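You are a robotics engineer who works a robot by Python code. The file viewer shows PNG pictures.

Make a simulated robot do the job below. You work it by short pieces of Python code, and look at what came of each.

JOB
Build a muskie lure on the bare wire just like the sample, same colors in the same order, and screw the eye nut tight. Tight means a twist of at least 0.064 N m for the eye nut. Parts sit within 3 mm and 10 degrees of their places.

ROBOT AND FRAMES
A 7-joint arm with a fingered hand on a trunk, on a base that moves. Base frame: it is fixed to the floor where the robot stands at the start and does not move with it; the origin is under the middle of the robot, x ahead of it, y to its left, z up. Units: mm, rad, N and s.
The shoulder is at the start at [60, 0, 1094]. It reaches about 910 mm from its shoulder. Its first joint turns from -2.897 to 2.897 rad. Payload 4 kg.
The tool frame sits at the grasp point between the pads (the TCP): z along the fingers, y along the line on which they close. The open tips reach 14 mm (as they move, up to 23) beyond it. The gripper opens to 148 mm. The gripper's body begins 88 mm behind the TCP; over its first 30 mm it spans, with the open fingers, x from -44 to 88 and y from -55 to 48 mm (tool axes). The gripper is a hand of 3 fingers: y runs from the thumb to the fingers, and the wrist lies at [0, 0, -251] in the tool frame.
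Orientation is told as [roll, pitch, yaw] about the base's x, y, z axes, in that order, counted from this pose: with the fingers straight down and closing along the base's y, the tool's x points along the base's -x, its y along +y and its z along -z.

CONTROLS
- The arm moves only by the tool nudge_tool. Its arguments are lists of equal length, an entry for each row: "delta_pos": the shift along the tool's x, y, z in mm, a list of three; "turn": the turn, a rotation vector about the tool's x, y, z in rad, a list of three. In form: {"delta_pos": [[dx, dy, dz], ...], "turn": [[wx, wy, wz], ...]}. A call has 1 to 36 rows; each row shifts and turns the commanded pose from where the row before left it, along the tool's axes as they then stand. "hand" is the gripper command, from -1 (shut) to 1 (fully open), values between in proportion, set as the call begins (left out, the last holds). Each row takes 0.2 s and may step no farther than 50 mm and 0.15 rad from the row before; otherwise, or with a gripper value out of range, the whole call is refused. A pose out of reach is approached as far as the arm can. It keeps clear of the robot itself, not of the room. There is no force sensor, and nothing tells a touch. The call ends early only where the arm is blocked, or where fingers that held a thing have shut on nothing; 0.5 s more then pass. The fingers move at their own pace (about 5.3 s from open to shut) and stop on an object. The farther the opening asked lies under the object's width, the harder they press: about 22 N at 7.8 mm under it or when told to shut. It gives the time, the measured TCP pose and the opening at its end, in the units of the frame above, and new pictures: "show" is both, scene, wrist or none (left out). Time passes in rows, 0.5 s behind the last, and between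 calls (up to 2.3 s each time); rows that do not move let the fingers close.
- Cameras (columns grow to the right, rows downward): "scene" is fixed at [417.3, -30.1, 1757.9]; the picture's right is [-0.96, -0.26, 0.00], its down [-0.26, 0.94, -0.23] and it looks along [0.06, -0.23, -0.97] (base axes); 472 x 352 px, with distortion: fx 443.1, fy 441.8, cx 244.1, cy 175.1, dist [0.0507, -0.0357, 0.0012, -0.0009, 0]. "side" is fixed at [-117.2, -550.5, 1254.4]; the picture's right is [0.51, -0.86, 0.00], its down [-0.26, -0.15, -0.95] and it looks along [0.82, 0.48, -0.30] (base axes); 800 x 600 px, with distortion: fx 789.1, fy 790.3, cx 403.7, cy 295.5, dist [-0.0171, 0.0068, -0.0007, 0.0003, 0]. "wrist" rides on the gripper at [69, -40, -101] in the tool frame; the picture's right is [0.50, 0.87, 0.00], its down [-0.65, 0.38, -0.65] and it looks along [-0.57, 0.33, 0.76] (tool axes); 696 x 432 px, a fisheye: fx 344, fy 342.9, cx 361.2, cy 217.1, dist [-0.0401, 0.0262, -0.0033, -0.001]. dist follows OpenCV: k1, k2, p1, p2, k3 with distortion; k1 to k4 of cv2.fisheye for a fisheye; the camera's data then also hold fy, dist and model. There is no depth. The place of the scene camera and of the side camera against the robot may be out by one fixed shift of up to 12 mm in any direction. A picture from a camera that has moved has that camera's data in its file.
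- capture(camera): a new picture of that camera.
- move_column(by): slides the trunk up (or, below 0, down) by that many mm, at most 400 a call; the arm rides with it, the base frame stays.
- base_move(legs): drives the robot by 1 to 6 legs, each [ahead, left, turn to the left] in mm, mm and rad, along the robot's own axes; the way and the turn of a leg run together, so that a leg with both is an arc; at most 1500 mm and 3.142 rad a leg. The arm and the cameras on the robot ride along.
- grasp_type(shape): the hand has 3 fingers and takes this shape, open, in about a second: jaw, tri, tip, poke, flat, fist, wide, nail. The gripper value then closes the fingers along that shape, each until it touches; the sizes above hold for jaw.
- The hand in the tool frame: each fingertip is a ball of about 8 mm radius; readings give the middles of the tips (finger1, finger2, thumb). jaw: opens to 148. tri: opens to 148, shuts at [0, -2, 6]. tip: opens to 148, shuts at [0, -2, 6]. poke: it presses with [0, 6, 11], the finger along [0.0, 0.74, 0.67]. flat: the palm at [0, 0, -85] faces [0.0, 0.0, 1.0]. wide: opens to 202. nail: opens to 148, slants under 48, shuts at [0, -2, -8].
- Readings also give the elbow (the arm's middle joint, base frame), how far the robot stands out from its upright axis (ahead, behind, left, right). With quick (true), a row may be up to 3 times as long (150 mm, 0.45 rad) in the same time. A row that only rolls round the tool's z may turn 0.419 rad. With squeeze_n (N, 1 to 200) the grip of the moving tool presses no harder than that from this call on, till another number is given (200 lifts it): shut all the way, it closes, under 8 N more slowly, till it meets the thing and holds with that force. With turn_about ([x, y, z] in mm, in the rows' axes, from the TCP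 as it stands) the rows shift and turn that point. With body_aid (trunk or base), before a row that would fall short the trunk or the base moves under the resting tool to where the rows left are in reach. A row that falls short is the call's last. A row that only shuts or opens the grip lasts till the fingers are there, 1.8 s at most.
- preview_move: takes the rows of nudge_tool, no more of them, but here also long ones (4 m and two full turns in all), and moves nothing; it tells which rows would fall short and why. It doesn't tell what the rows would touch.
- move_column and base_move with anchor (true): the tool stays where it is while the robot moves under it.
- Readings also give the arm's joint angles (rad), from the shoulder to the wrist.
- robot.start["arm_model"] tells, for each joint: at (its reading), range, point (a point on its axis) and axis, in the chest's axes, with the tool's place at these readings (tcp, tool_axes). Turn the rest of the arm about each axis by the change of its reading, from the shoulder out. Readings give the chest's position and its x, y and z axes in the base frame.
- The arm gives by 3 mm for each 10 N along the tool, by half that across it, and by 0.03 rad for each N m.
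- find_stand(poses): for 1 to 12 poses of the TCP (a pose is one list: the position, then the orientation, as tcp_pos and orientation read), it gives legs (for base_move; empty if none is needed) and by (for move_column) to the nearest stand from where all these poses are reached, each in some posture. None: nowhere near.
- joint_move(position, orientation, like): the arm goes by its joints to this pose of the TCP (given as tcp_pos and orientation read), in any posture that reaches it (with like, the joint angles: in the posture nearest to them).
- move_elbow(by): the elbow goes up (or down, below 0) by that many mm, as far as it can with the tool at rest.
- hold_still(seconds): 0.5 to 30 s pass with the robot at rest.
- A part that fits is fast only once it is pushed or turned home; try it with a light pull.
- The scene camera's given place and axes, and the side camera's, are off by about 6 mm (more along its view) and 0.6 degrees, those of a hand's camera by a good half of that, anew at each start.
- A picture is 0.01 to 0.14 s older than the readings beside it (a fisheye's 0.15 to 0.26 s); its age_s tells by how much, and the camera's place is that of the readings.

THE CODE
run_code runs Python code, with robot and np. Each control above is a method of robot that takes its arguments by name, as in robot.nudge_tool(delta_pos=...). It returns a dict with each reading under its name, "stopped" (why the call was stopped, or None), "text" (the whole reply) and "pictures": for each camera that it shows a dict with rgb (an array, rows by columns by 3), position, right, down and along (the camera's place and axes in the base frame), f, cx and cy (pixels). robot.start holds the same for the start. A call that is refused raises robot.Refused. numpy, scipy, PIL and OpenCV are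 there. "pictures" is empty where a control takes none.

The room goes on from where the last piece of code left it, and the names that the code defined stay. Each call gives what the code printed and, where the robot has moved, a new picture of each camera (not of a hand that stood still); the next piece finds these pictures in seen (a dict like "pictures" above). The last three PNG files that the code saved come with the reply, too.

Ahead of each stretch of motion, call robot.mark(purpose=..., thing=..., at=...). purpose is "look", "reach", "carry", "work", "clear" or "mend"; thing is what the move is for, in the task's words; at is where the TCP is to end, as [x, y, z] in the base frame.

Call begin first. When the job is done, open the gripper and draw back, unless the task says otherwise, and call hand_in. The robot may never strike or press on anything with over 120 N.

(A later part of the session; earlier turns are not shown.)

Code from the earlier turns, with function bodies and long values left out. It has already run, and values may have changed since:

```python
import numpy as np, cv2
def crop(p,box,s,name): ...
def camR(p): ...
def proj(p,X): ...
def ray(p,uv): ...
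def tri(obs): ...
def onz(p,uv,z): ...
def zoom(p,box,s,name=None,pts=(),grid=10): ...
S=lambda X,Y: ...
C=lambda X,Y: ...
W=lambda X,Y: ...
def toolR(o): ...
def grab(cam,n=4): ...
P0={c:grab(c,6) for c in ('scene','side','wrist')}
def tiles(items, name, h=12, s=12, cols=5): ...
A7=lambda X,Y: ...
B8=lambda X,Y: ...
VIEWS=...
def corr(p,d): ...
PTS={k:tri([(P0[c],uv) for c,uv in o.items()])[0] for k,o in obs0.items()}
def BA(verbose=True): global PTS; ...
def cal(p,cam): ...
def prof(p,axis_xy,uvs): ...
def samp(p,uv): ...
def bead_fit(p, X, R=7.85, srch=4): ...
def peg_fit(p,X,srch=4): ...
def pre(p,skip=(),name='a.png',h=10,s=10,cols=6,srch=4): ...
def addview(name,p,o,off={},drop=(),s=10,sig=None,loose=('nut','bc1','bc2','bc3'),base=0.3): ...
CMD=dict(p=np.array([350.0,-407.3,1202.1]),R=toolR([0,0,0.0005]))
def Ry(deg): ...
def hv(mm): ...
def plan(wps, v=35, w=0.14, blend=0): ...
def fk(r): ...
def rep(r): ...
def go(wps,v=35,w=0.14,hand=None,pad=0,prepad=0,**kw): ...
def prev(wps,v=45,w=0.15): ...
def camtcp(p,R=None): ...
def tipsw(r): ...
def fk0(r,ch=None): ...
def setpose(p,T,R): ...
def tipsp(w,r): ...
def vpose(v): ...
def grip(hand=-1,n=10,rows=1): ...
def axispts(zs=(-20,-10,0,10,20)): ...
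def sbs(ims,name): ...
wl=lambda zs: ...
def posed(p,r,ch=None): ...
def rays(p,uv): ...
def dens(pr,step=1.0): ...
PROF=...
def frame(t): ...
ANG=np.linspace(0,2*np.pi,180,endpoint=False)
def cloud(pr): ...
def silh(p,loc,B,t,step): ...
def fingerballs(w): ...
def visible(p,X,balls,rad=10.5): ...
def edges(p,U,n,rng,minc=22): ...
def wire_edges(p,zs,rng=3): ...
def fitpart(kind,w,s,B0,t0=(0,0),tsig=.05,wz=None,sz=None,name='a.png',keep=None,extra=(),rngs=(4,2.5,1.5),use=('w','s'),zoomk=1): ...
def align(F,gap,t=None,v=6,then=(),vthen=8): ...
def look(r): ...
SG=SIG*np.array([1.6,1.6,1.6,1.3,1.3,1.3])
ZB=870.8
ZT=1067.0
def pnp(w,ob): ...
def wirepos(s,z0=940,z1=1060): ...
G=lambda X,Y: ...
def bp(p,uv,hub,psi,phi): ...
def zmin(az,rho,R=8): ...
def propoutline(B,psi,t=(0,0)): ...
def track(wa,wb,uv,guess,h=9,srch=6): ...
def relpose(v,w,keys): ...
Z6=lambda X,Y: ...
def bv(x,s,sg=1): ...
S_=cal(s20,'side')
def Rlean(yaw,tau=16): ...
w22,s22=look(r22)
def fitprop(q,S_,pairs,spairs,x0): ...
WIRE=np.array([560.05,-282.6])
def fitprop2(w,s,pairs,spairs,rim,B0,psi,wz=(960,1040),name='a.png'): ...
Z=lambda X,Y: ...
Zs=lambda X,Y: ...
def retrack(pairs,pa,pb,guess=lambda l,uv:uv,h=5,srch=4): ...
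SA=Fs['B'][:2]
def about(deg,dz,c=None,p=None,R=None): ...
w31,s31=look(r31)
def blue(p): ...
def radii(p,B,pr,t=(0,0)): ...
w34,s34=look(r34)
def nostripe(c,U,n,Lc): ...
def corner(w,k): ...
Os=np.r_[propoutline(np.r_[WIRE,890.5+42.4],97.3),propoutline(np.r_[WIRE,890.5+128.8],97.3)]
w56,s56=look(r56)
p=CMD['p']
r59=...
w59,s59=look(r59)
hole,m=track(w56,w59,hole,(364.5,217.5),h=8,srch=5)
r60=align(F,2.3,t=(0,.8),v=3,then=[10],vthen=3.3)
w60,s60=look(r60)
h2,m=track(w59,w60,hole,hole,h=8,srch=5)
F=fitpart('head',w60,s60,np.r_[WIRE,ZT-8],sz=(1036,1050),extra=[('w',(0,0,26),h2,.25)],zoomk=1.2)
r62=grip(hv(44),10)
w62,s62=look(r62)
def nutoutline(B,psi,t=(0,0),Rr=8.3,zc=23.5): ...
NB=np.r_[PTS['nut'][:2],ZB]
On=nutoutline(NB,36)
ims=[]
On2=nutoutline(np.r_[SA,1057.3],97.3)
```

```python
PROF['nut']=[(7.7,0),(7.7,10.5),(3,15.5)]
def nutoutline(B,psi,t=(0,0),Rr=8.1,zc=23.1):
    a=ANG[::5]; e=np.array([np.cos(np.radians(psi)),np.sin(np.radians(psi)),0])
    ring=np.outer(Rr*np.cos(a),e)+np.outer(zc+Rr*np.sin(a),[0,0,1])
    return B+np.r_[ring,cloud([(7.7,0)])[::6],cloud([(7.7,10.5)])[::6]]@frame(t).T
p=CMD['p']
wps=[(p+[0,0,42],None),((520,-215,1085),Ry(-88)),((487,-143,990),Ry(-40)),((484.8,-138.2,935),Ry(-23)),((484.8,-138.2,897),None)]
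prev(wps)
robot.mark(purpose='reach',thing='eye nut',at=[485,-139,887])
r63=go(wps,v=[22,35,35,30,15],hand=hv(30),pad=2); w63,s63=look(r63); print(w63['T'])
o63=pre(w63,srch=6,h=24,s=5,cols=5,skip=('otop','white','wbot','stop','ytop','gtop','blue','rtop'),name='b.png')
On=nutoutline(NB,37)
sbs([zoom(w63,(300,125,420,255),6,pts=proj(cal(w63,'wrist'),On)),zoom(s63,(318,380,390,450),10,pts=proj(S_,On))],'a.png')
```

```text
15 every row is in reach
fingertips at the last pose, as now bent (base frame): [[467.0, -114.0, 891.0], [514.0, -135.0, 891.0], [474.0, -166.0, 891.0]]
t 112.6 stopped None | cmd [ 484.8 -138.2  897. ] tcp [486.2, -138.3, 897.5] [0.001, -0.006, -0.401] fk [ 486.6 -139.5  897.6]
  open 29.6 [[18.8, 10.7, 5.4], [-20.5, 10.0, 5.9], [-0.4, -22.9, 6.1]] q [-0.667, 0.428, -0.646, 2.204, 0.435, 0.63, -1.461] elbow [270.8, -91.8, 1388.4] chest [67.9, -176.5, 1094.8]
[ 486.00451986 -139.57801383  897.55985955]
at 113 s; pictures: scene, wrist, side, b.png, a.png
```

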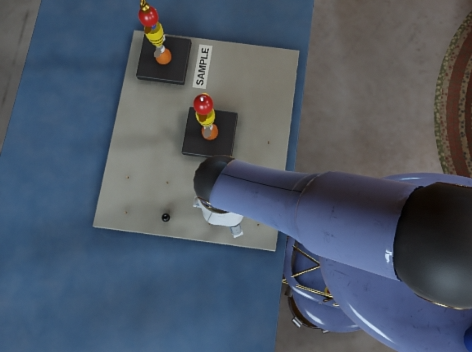

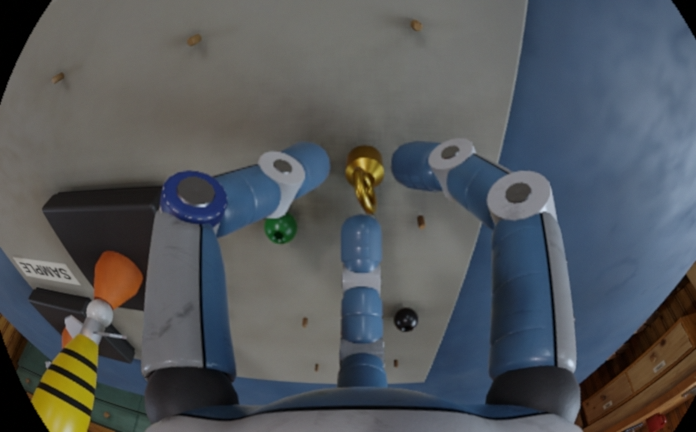

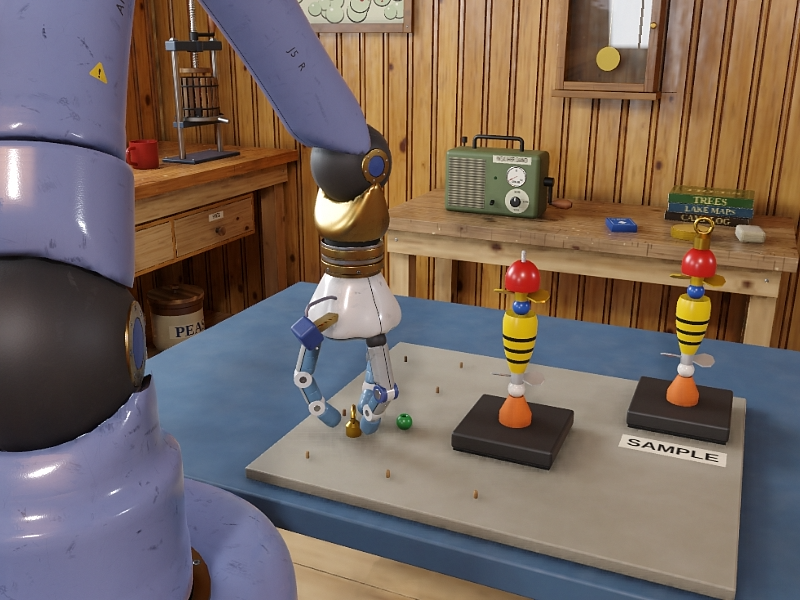

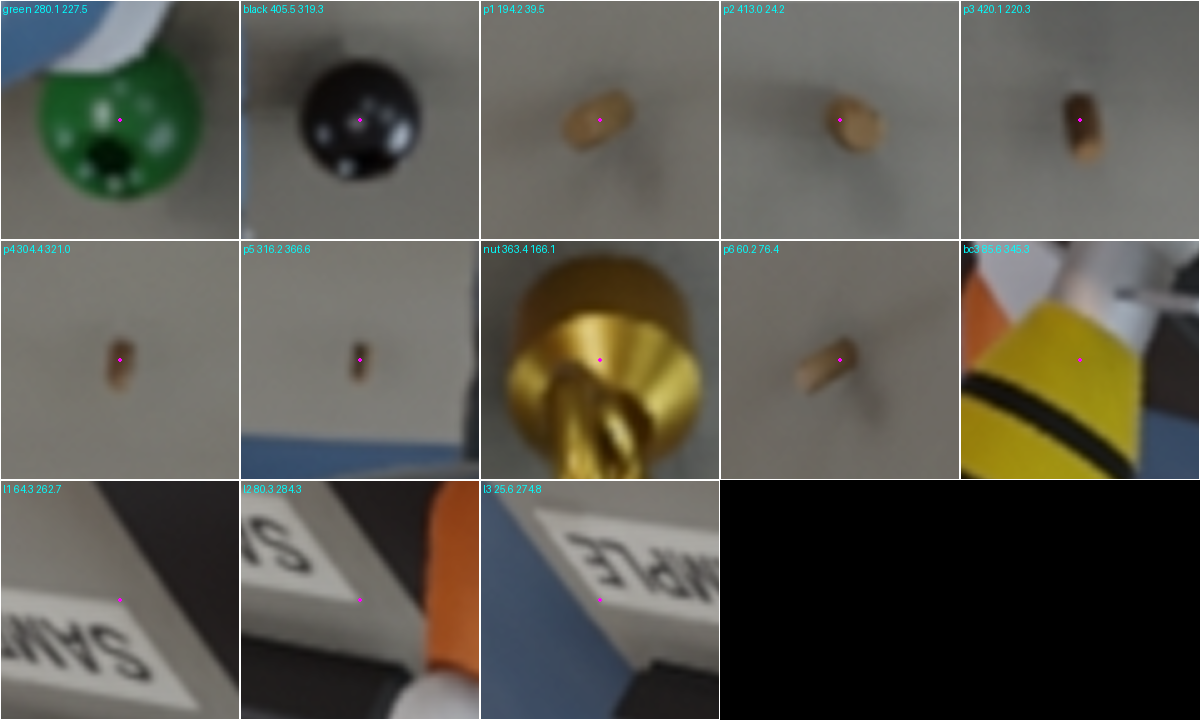

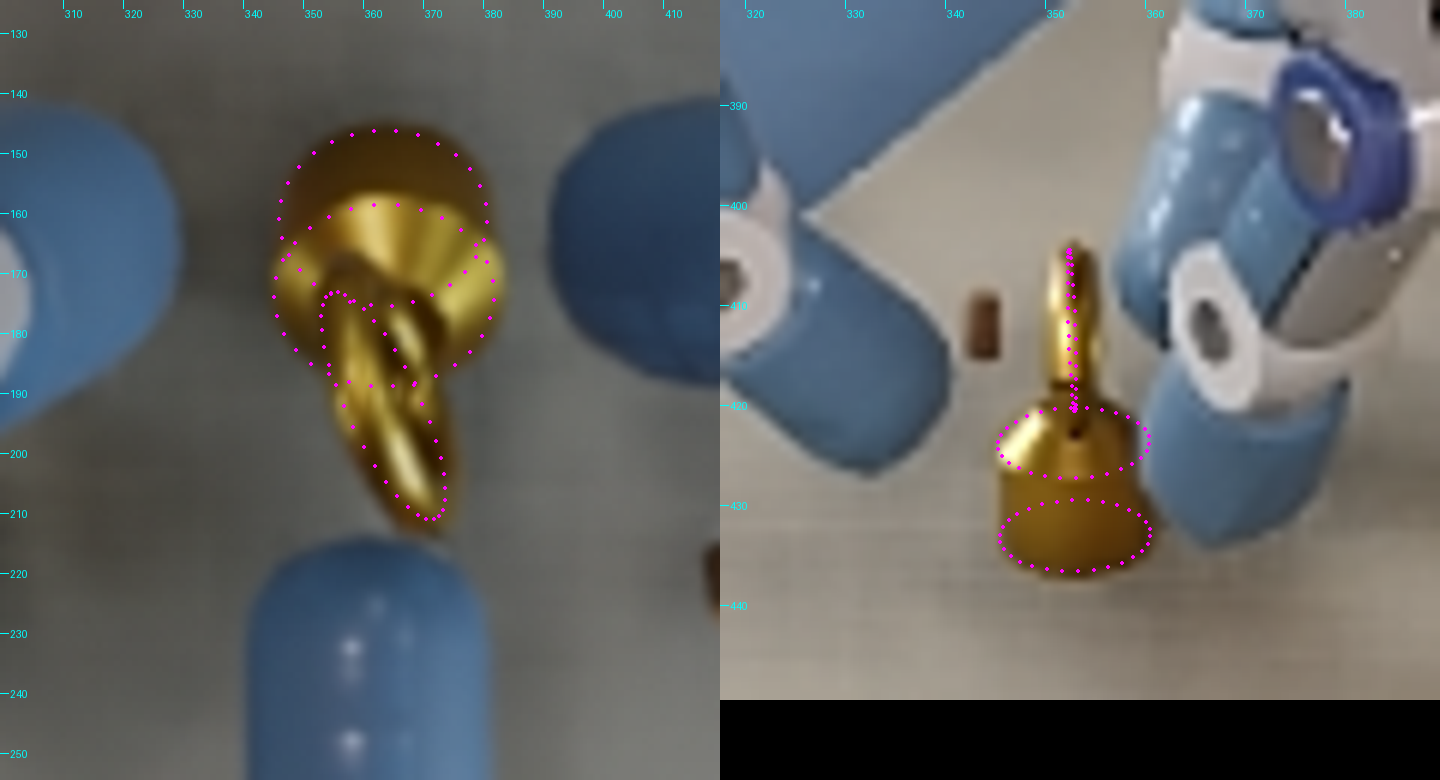

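```python
PROF['nut']=[(8,0),(8,10.3),(3,15.5)]
addview('w63',w63,o63,s=5,off=dict(green=(0,-2),p1=(-1,1),p2=(15,4),p3=(3,8),p4=(1,4),p5=(0,3),p6=(-12,5),l1=(3,3),l2=(0,0)),sig=SG,base=.4)
T,R=pnp(w63,{k:v[0] for k,v in VIEWS['w63']['obs'].items()}); X=onz(cal(setpose(w63,T,R),'wrist'),(364.2,172.9),ZB+10.3); print(T,X,X-T)
d=np.r_[X[:2],ZB+15.8]-T; assert np.abs(d[:2]).max()<3 and -14<d[2]<-8
r64=go([(CMD['p']+d*[.8,.8,.5],None),(CMD['p']+d*[.8,.8,1],None)],v=7,pad=2); w64,s64=look(r64)
T,R=relpose('w63',w64,['black','p1','p2','p3','p4','p5','p6','l1','l2']); print(T,X-T)
sbs([zoom(w64,(300,125,420,255),6,pts=axispts((5.5,))),zoom(s64,(318,380,390,450),10)],'a.png')
```

```text
res [ 0.2  0.1  0.1  0.2  0.  -0.5 -0.4  0.4 -0.  -0.  -0.2  0.1  0.2 -0.3
 -0.1 -0.2 -0.1 -0.2  0.5  0.4]
[ 486.00849293 -140.66076105  897.18001323] [ 484.20115864 -139.34688448  881.1       ] [ -1.80733429   1.31387657 -16.08001323]
t 113.6 stopped None | cmd [ 483.4 -137.1  886.4] tcp [483.7, -138.2, 887.0] [0.001, -0.006, -0.403] fk [ 484.6 -138.4  887.7]
  open 30.1 [[18.8, 10.7, 5.4], [-20.5, 10.0, 5.9], [-0.4, -22.9, 6.1]] q [-0.649, 0.445, -0.621, 2.218, 0.461, 0.597, -1.478] elbow [276.3, -90.8, 1385.2] chest [67.9, -176.6, 1094.8]
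['black', 'p1', 'p2', 'p3', 'p4', 'p5', 'p6', 'l1', 'l2']
res [-0.1  0.2 -0.3 -0.5 -0.1  0.7  0.1 -0.4 -0.1  0.   0.2 -0.2 -0.3 -0.3
  0.1  0.1  1.7  0.2]
[ 483.4582636  -139.29425727  886.71567532] [ 0.74289504 -0.05262721 -5.61567532]
at 114 s; pictures: scene, wrist, side, a.png
```

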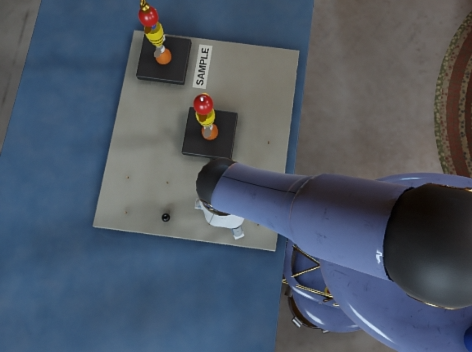

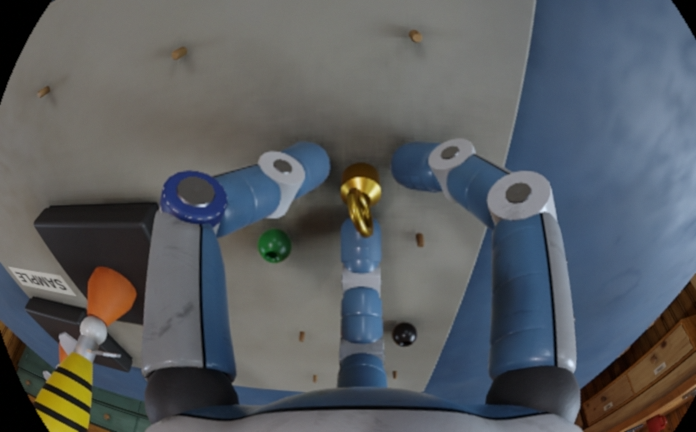

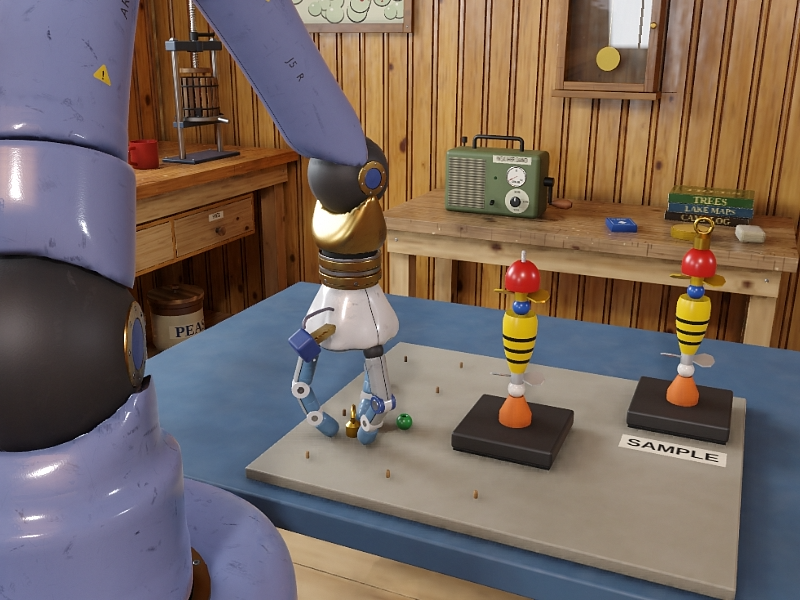

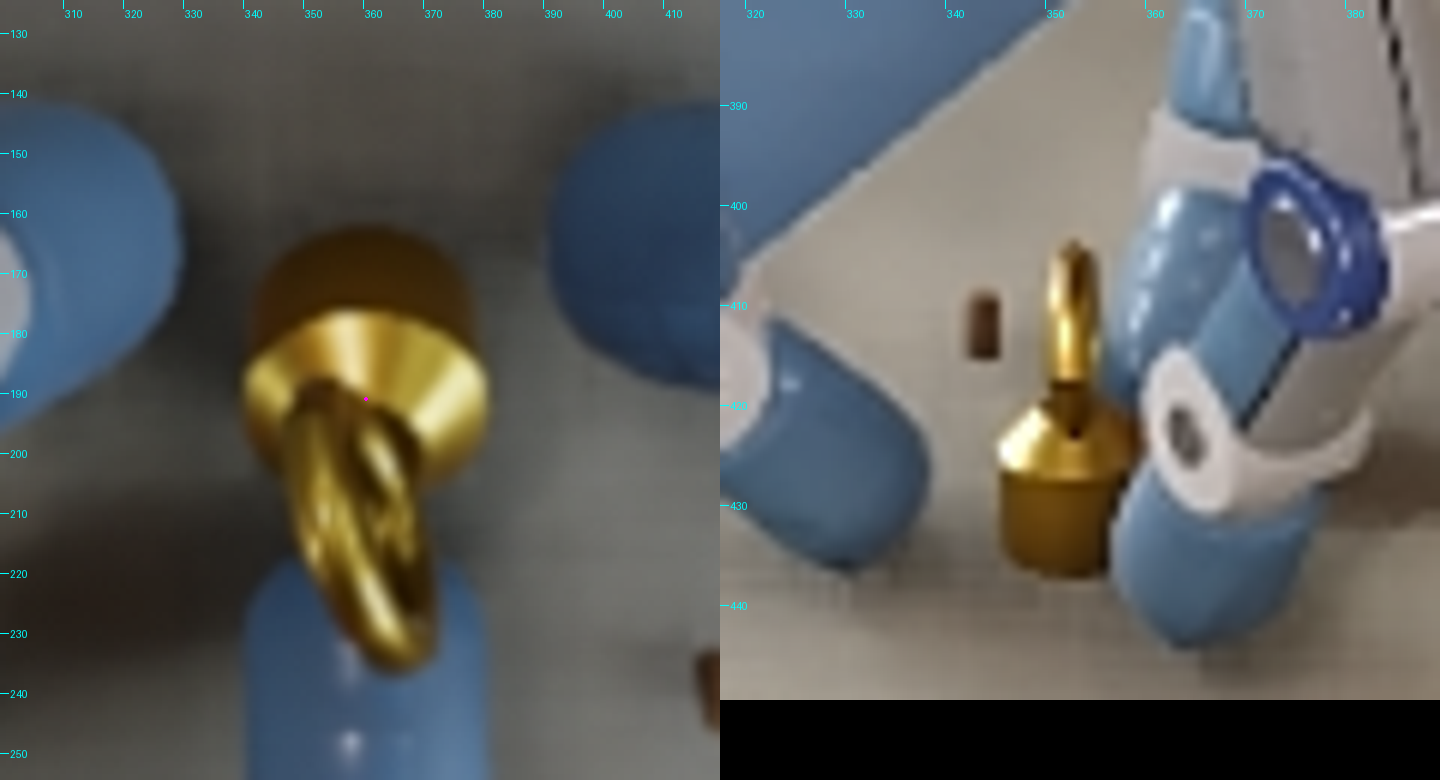

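```python
r65=grip(-1,7); w65,s65=look(r65)
sbs([zoom(w65,(300,125,420,255),6,pts=axispts((5.5,))),zoom(s65,(318,380,390,450),10,pts=proj(S_,On))],'a.png')
```

```text
t 115.0 stopped None | cmd [ 483.4 -137.1  886.4] tcp [483.6, -138.1, 886.8] [0.003, -0.006, -0.401] fk [ 484.6 -137.7  886.9]
  open 12.1 [[12.4, 7.1, 5.3], [-12.3, 6.2, 5.8], [-0.7, -11.8, 5.0]] q [-0.651, 0.447, -0.62, 2.218, 0.461, 0.595, -1.478] elbow [276.3, -90.8, 1385.2] chest [67.9, -176.6, 1094.7]
at 115 s; pictures: scene, wrist, side, a.png
```

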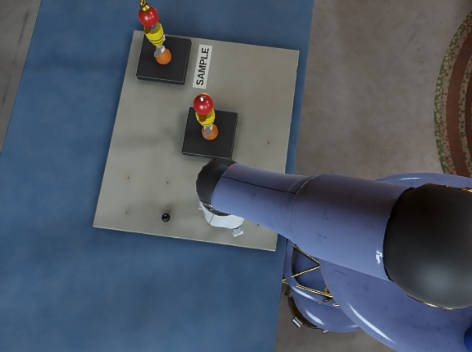

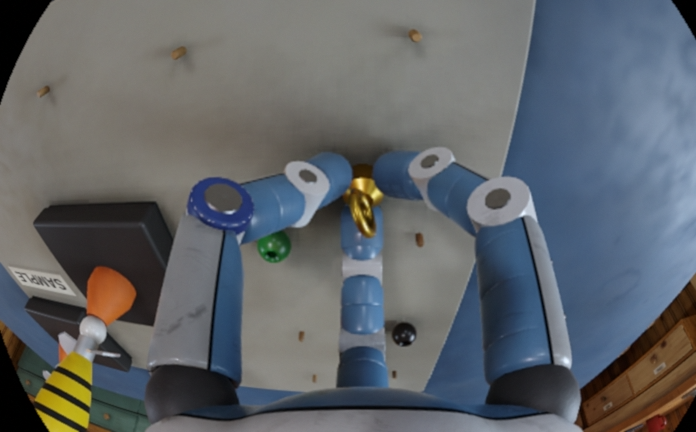

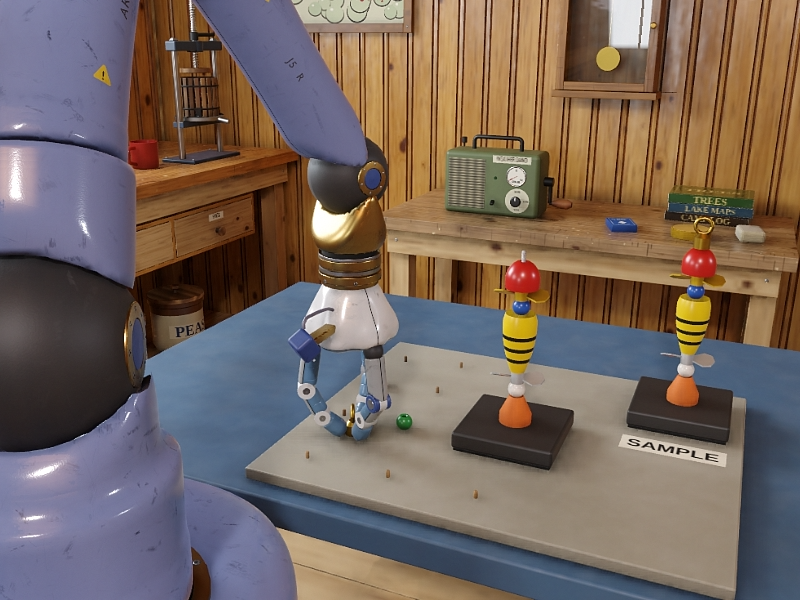

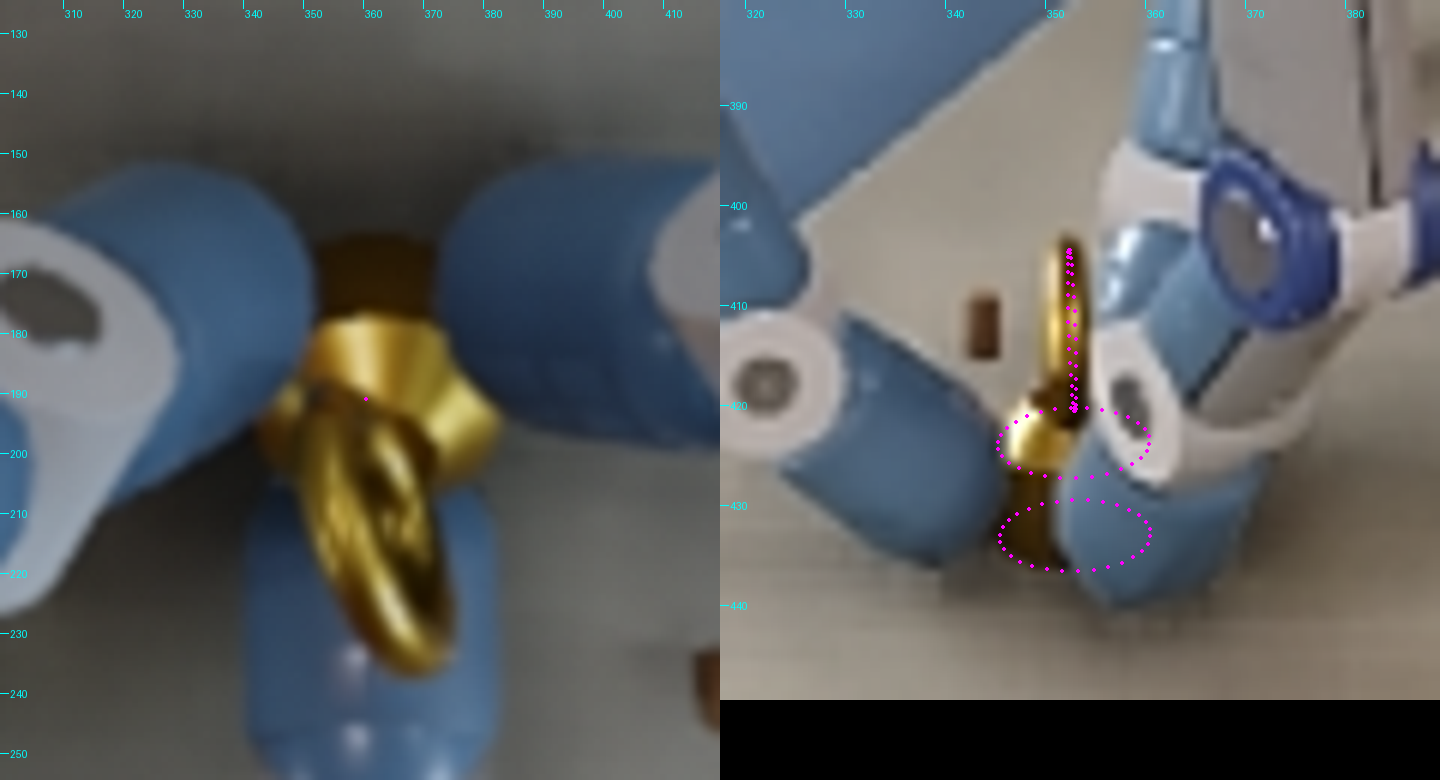

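```python
robot.mark(purpose='carry',thing='eye nut',at=[560,-283,1080])
p=CMD['p']
r66=go([(p+[0,0,15],None),((515,-195,1070),Ry(-8)),((533,-230,1099),Ry(-3)),((556,-274,1099),Ry(0)),((560.4,-282.5,1087),None)],v=[10,42,32,27,9],pad=2)
w66,s66=look(r66); c66=grab('scene'); print(w66['T'])
def nutoutline(B,psi,t=(0,0),Rr=8.1,zc=23.1):
    a=ANG[::5]; e=np.array([np.cos(np.radians(psi)),np.sin(np.radians(psi)),0])
    ring=np.outer(Rr*np.cos(a),e)+np.outer(zc+Rr*np.sin(a),[0,0,1])
    return B+np.r_[ring,cloud([(8,0)])[::6],cloud([(8,10.3)])[::6]]@frame(t).T
On=nutoutline(np.r_[WIRE,w66['T'][2]-15.7],60)
sbs([zoom(w66,(310,105,410,245),7),zoom(s66,(490,200,560,298),10,pts=proj(S_,On))],'a.png')
o66=pre(w66,srch=5,h=16,s=6,cols=6,skip=('otop','white','wbot','stop','ytop','gtop','blue','rtop','nut'),name='b.png')
```

```text
t 117.9 stopped None | cmd [ 560.4 -282.5 1087. ] tcp [561.1, -282.5, 1089.9] [-0.002, 0.002, -0.004] fk [ 561.4 -283.7 1089.2]
  open 12.0 [[10.5, 7.4, 5.3], [-12.3, 6.2, 5.8], [-1.1, -11.8, 5.5]] q [-0.365, 0.36, -0.78, 1.616, 0.26, 1.272, -2.028] elbow [269.8, -146.7, 1400.5] chest [67.9, -176.6, 1094.6]
[ 560.64445952 -283.60097533 1089.01695919]
at 118 s; pictures: scene, wrist, side, a.png, b.png
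```

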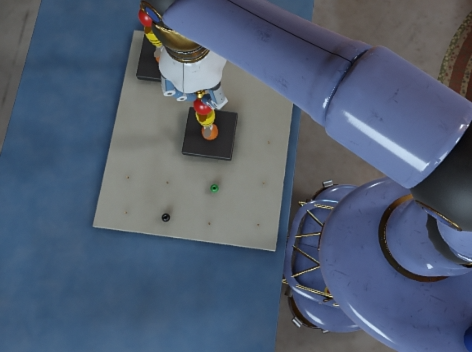

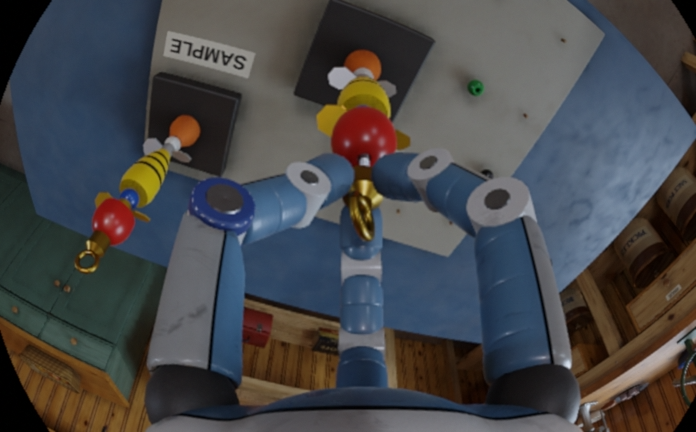

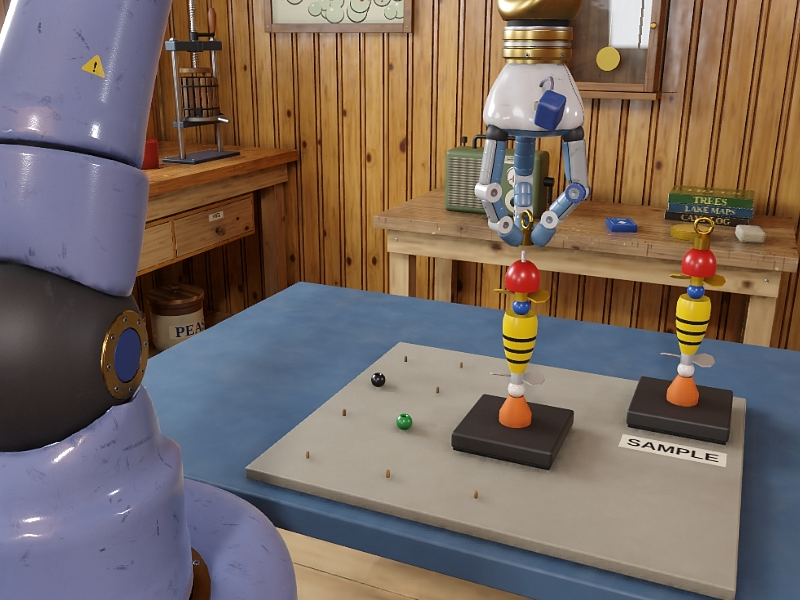

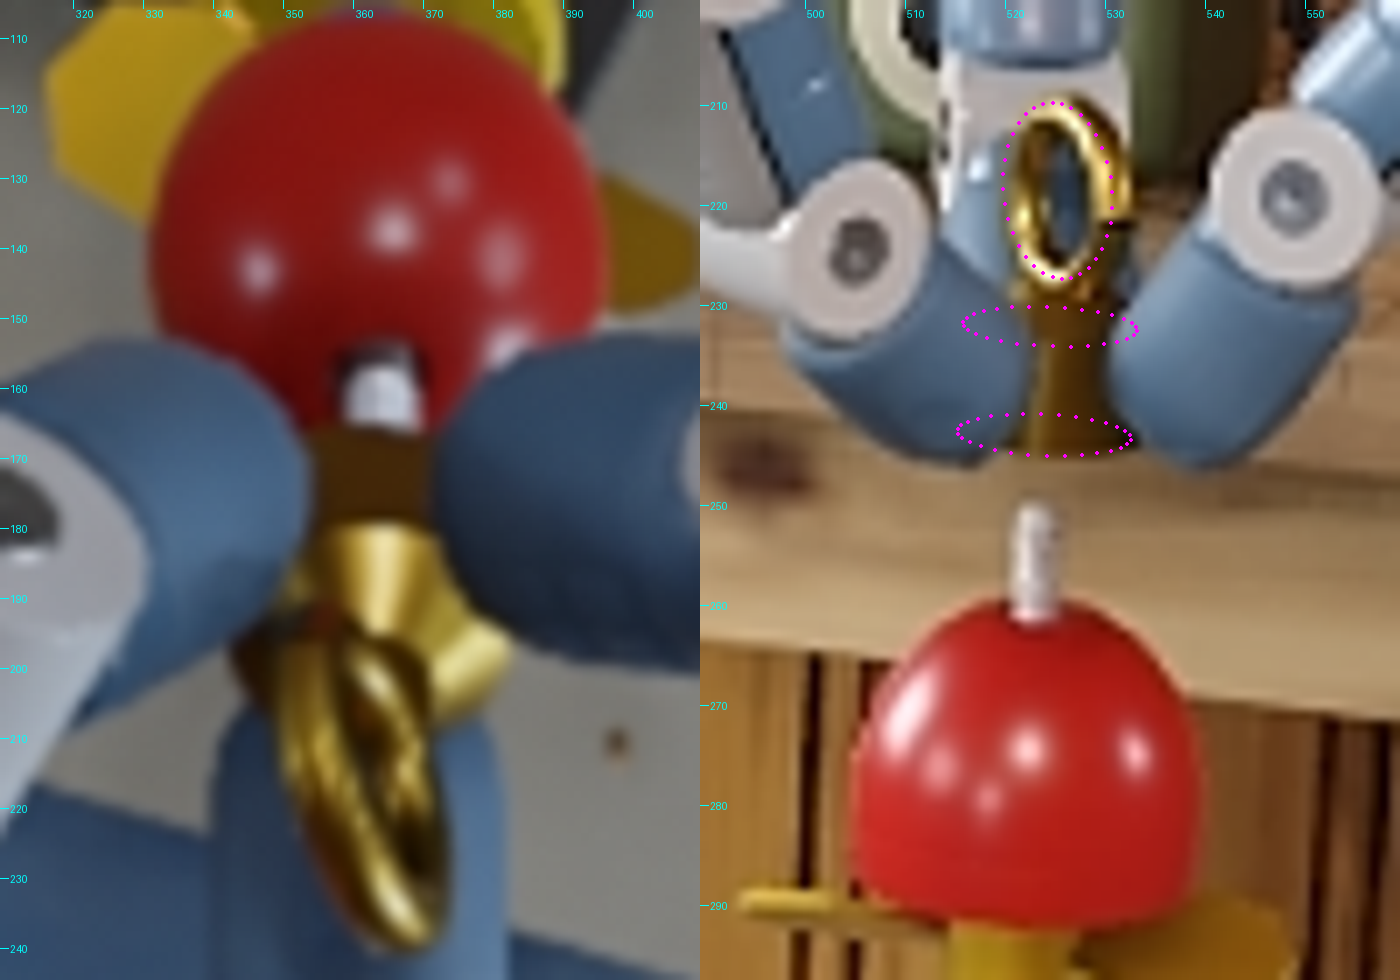

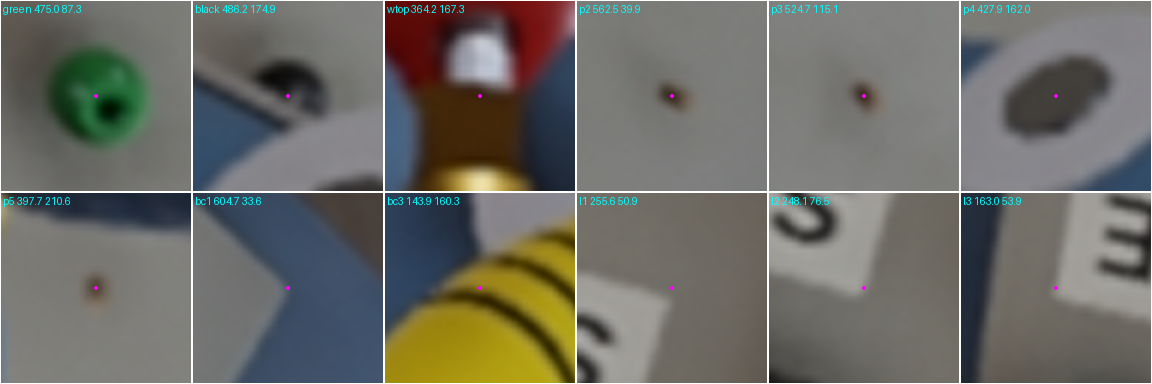

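```python
ob={k:o66[k]+np.array(d)/6 for k,d in dict(green=(1,0),p2=(1,1),p3=(0,1),p5=(0,2),bc1=(1,0),l1=(-1,8),l2=(-1,9),l3=(-2,7)).items()}
T,R=pnp(w66,ob); print('pnp',T,R[:,2])
wp=setpose(w66,T,R)
Fh=fitpart('head',wp,s66,np.r_[WIRE,1031.2],tsig=.004,name='b.png')
for nm,(T_,R_) in (('pnp',(T,R)),('head',(Fh['T'],Fh['R']))):
    q=cal(setpose(w66,T_,R_),'wrist'); X=onz(q,(362.4,194.6),1072.95+10.3); print(nm,'nut',X.round(2),'wire-nut',(WIRE-X[:2]).round(2),'nut-tcp',(X-T_).round(2))
On=nutoutline(X-[0,0,10.3],60)
sbs([zoom(w66,(310,105,410,245),7,pts=np.r_[proj(q,On),proj(q,np.r_[WIRE,1057.2]+cloud([(3.3,0)])[::10])]),zoom(s66,(490,200,560,298),10,pts=proj(S_,On))],'a.png')
```

```text
res [-0.  -0.1  0.1 -0.   0.3  0.1 -0.2 -0.1 -0.3  0.3 -0.1 -0.1 -0.  -0.3
  0.1  0.2]
pnp [ 560.03098613 -283.91523935 1088.48883071] [-2.66992605e-04 -2.58837014e-03 -9.99996615e-01]
n {'w': 53, 's': 93} base [ 560.12 -282.78 1030.15] +- [1.47 0.58 0.47] tilt deg [ 0. -0.] +- [0.2 0.2] bias [0.62 0.13]
  tcp [ 560.02 -284.45 1087.99] base-tcp [  0.1    1.67 -57.84] wire [ 560.05 -282.6 ] wire-base [-0.07  0.18] gap -36.9
pnp nut [ 561.04 -282.5  1083.25] wire-nut [-0.99 -0.1 ] nut-tcp [ 1.01  1.42 -5.24]
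head nut [ 560.7  -283.22 1083.25] wire-nut [-0.65  0.62] nut-tcp [ 0.68  1.23 -4.74]
at 118 s; pictures: b.png, a.png
```

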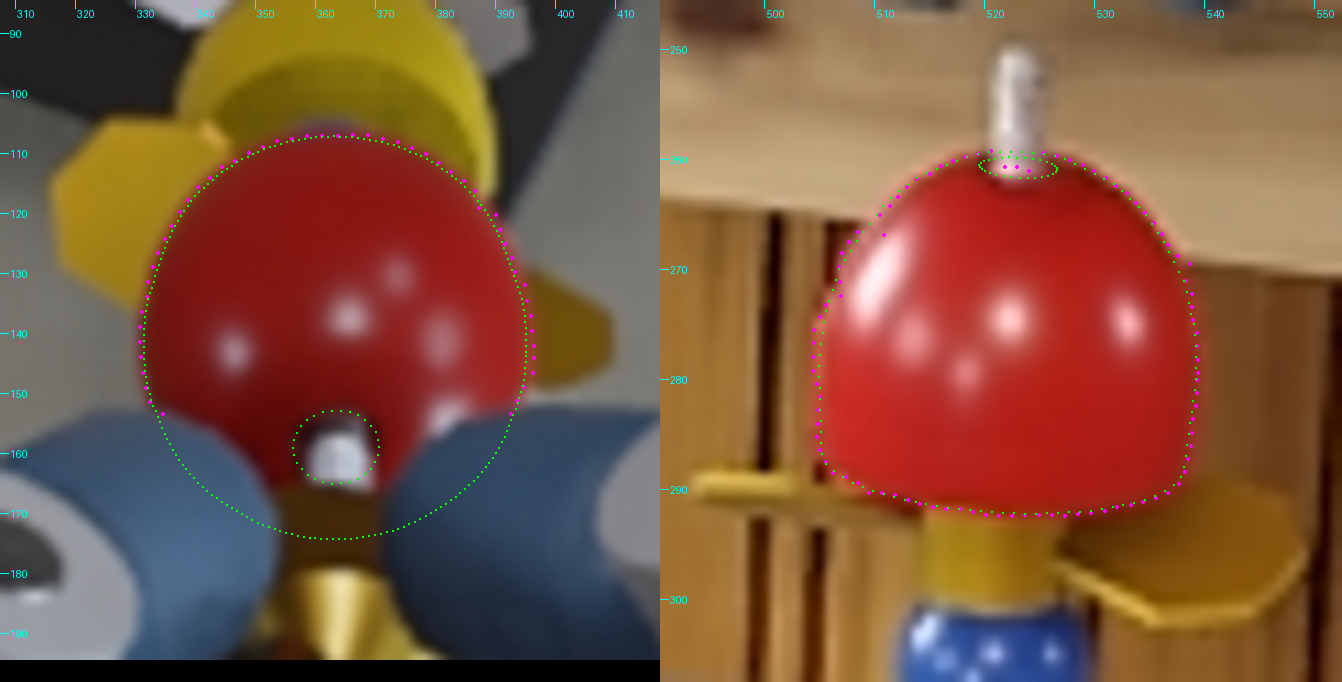

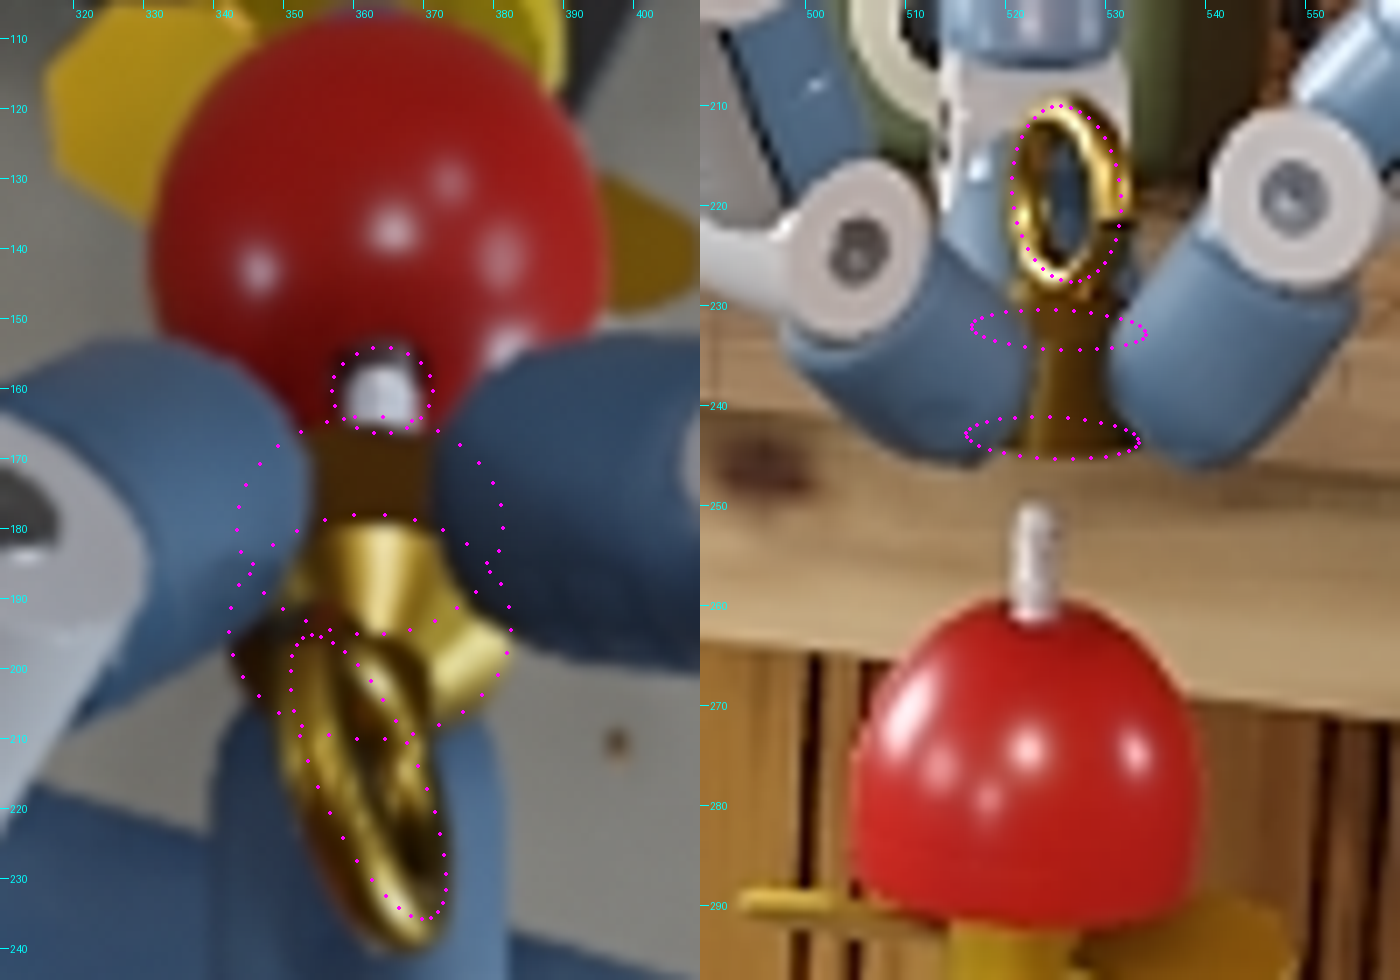

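```python
r67=go([(CMD['p']+[-1.1,.15,-4.3],None)],v=3,pad=2); w67,s67=look(r67); print(w67['T'])
def nutshow(w,s,name='a.png',On=None):
    sbs([zoom(w,(310,115,410,255),6),zoom(s,(485,205,565,310),8,pts=proj(S_,On) if On is not None else ())],name)
for lab,a,b,uv,g,h in (('nut w',w66,w67,(362,200),(362,200),12),('head w',w66,w67,(363,128),(363,133),14),('ring s',s66,s67,(525.5,218.5),(525,223),8)):
    u,m=track(a,b,uv,g,h,5); print(lab,(u-uv).round(1),round(m,2))
nutshow(w67,s67,On=nutoutline(np.r_[WIRE,1068.6],60))
Fh=fitpart('head',w67,s67,np.r_[WIRE,1030.2],tsig=.004,name='b.png')
q=cal(setpose(w67,Fh['T'],Fh['R']),'wrist'); X=onz(q,(362.4,195.7),1068.6+10.3); print(X, Fh['B'][:2]-X[:2])
```

```text
t 118.8 stopped None | cmd [ 559.3 -282.4 1082.7] tcp [558.2, -283.5, 1084.2] [-0.004, 0.002, -0.004] fk [ 559.4 -282.9 1084.2]
  open 12.0 [[10.5, 7.4, 5.3], [-12.3, 6.2, 5.8], [-1.1, -11.8, 5.5]] q [-0.368, 0.358, -0.778, 1.634, 0.258, 1.257, -2.028] elbow [268.6, -149.3, 1401.0] chest [67.9, -176.6, 1094.6]
[ 558.43003173 -283.27691169 1083.98159931]
nut w [0. 0.] 1.0
head w [-1.6  7. ] 0.99
ring s [-0.9  5.1] 0.92
n {'w': 48, 's': 93} base [ 560.26 -282.7  1030.09] +- [1.57 0.62 0.5 ] tilt deg [ 0.1 -0.1] +- [0.2 0.2] bias [0.52 0.14]
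  tcp [ 558.61 -284.28 1083.42] base-tcp [  1.65   1.59 -53.33] wire [ 560.05 -282.6 ] wire-base [-0.21  0.1 ] gap -36.9
[ 559.61850715 -282.86243373 1078.9       ] [0.6388331  0.16733087]
at 119 s; pictures: scene, wrist, side, a.png, b.png
```

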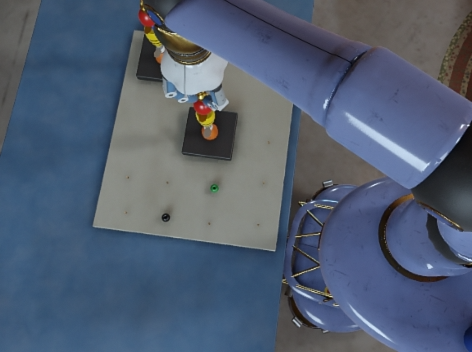

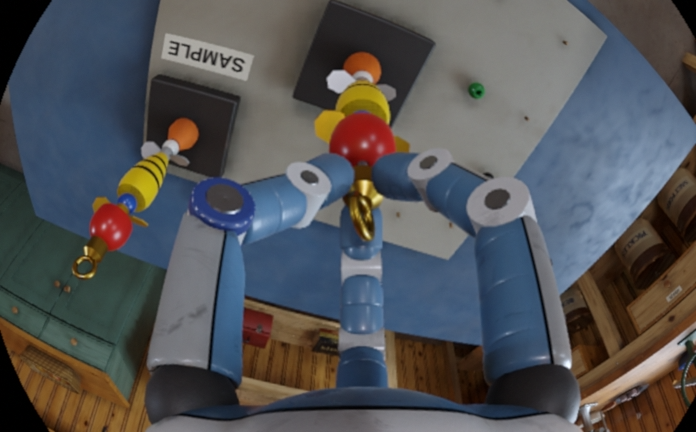

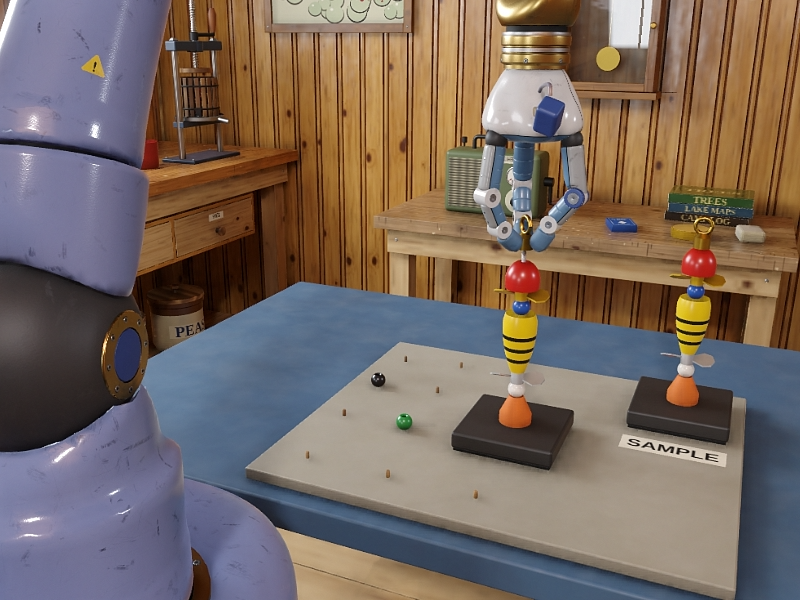

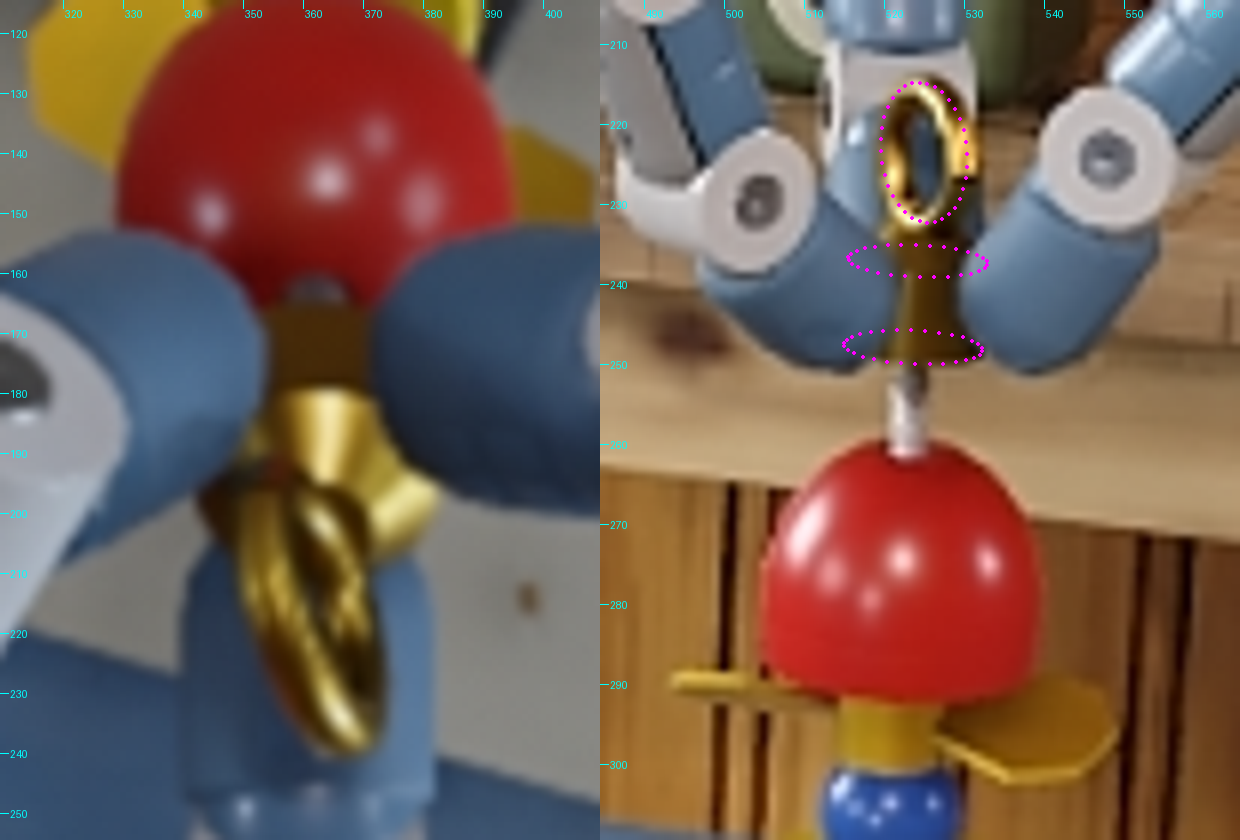

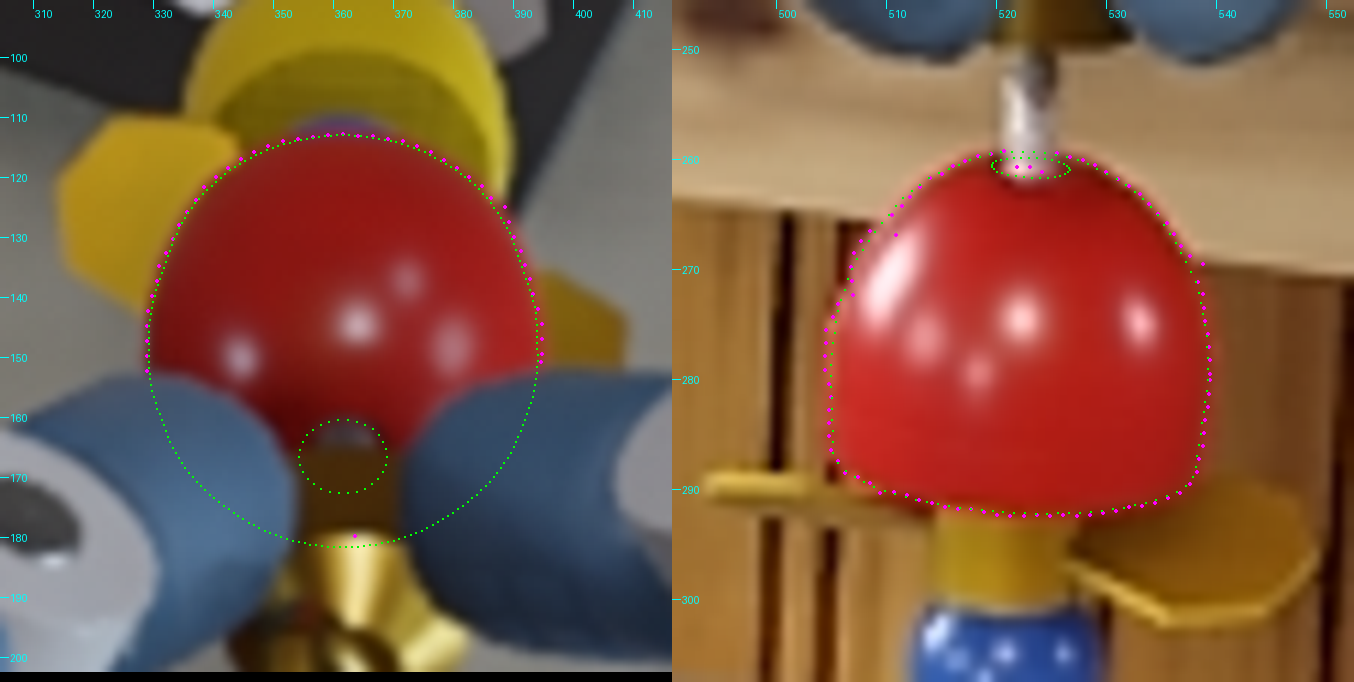

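```python
r68=go([(CMD['p']+[.3,.1,-5],None)],v=2,pad=2); w68,s68=look(r68); print(w68['T'])
for lab,a,b,uv,g,h in (('nut w',w67,w68,(362,200),(362,200),12),('head w',w67,w68,(363,135),(363,140),14),('ring s',s67,s68,(524.6,223.6),(524.4,227),8),('knuckle s',s67,s68,(547.5,224.5),(547.4,228),6)):
    u,m=track(a,b,uv,g,h,5); print(lab,(u-uv).round(1),round(m,2))
nutshow(w68,s68,On=nutoutline(np.r_[WIRE,1063.6],60))
```

```text
t 120.1 stopped None | cmd [ 559.6 -282.2 1077.7] tcp [560.8, -282.0, 1078.8] [-0.004, 0.002, -0.004] fk [ 560.6 -282.9 1079.9]
  open 12.0 [[10.5, 7.4, 5.3], [-12.3, 6.2, 5.8], [-1.1, -11.8, 5.5]] q [-0.365, 0.363, -0.775, 1.641, 0.264, 1.244, -2.03] elbow [270.0, -147.5, 1401.1] chest [67.9, -176.6, 1094.6]
[ 559.92263366 -282.96999049 1079.53592767]
nut w [0. 0.] 1.0
head w [0.2 3.2] 1.0
ring s [-0.4  4.8] 0.94
knuckle s [-0.5  4.9] 0.98
at 120 s; pictures: scene, wrist, side, a.png
```

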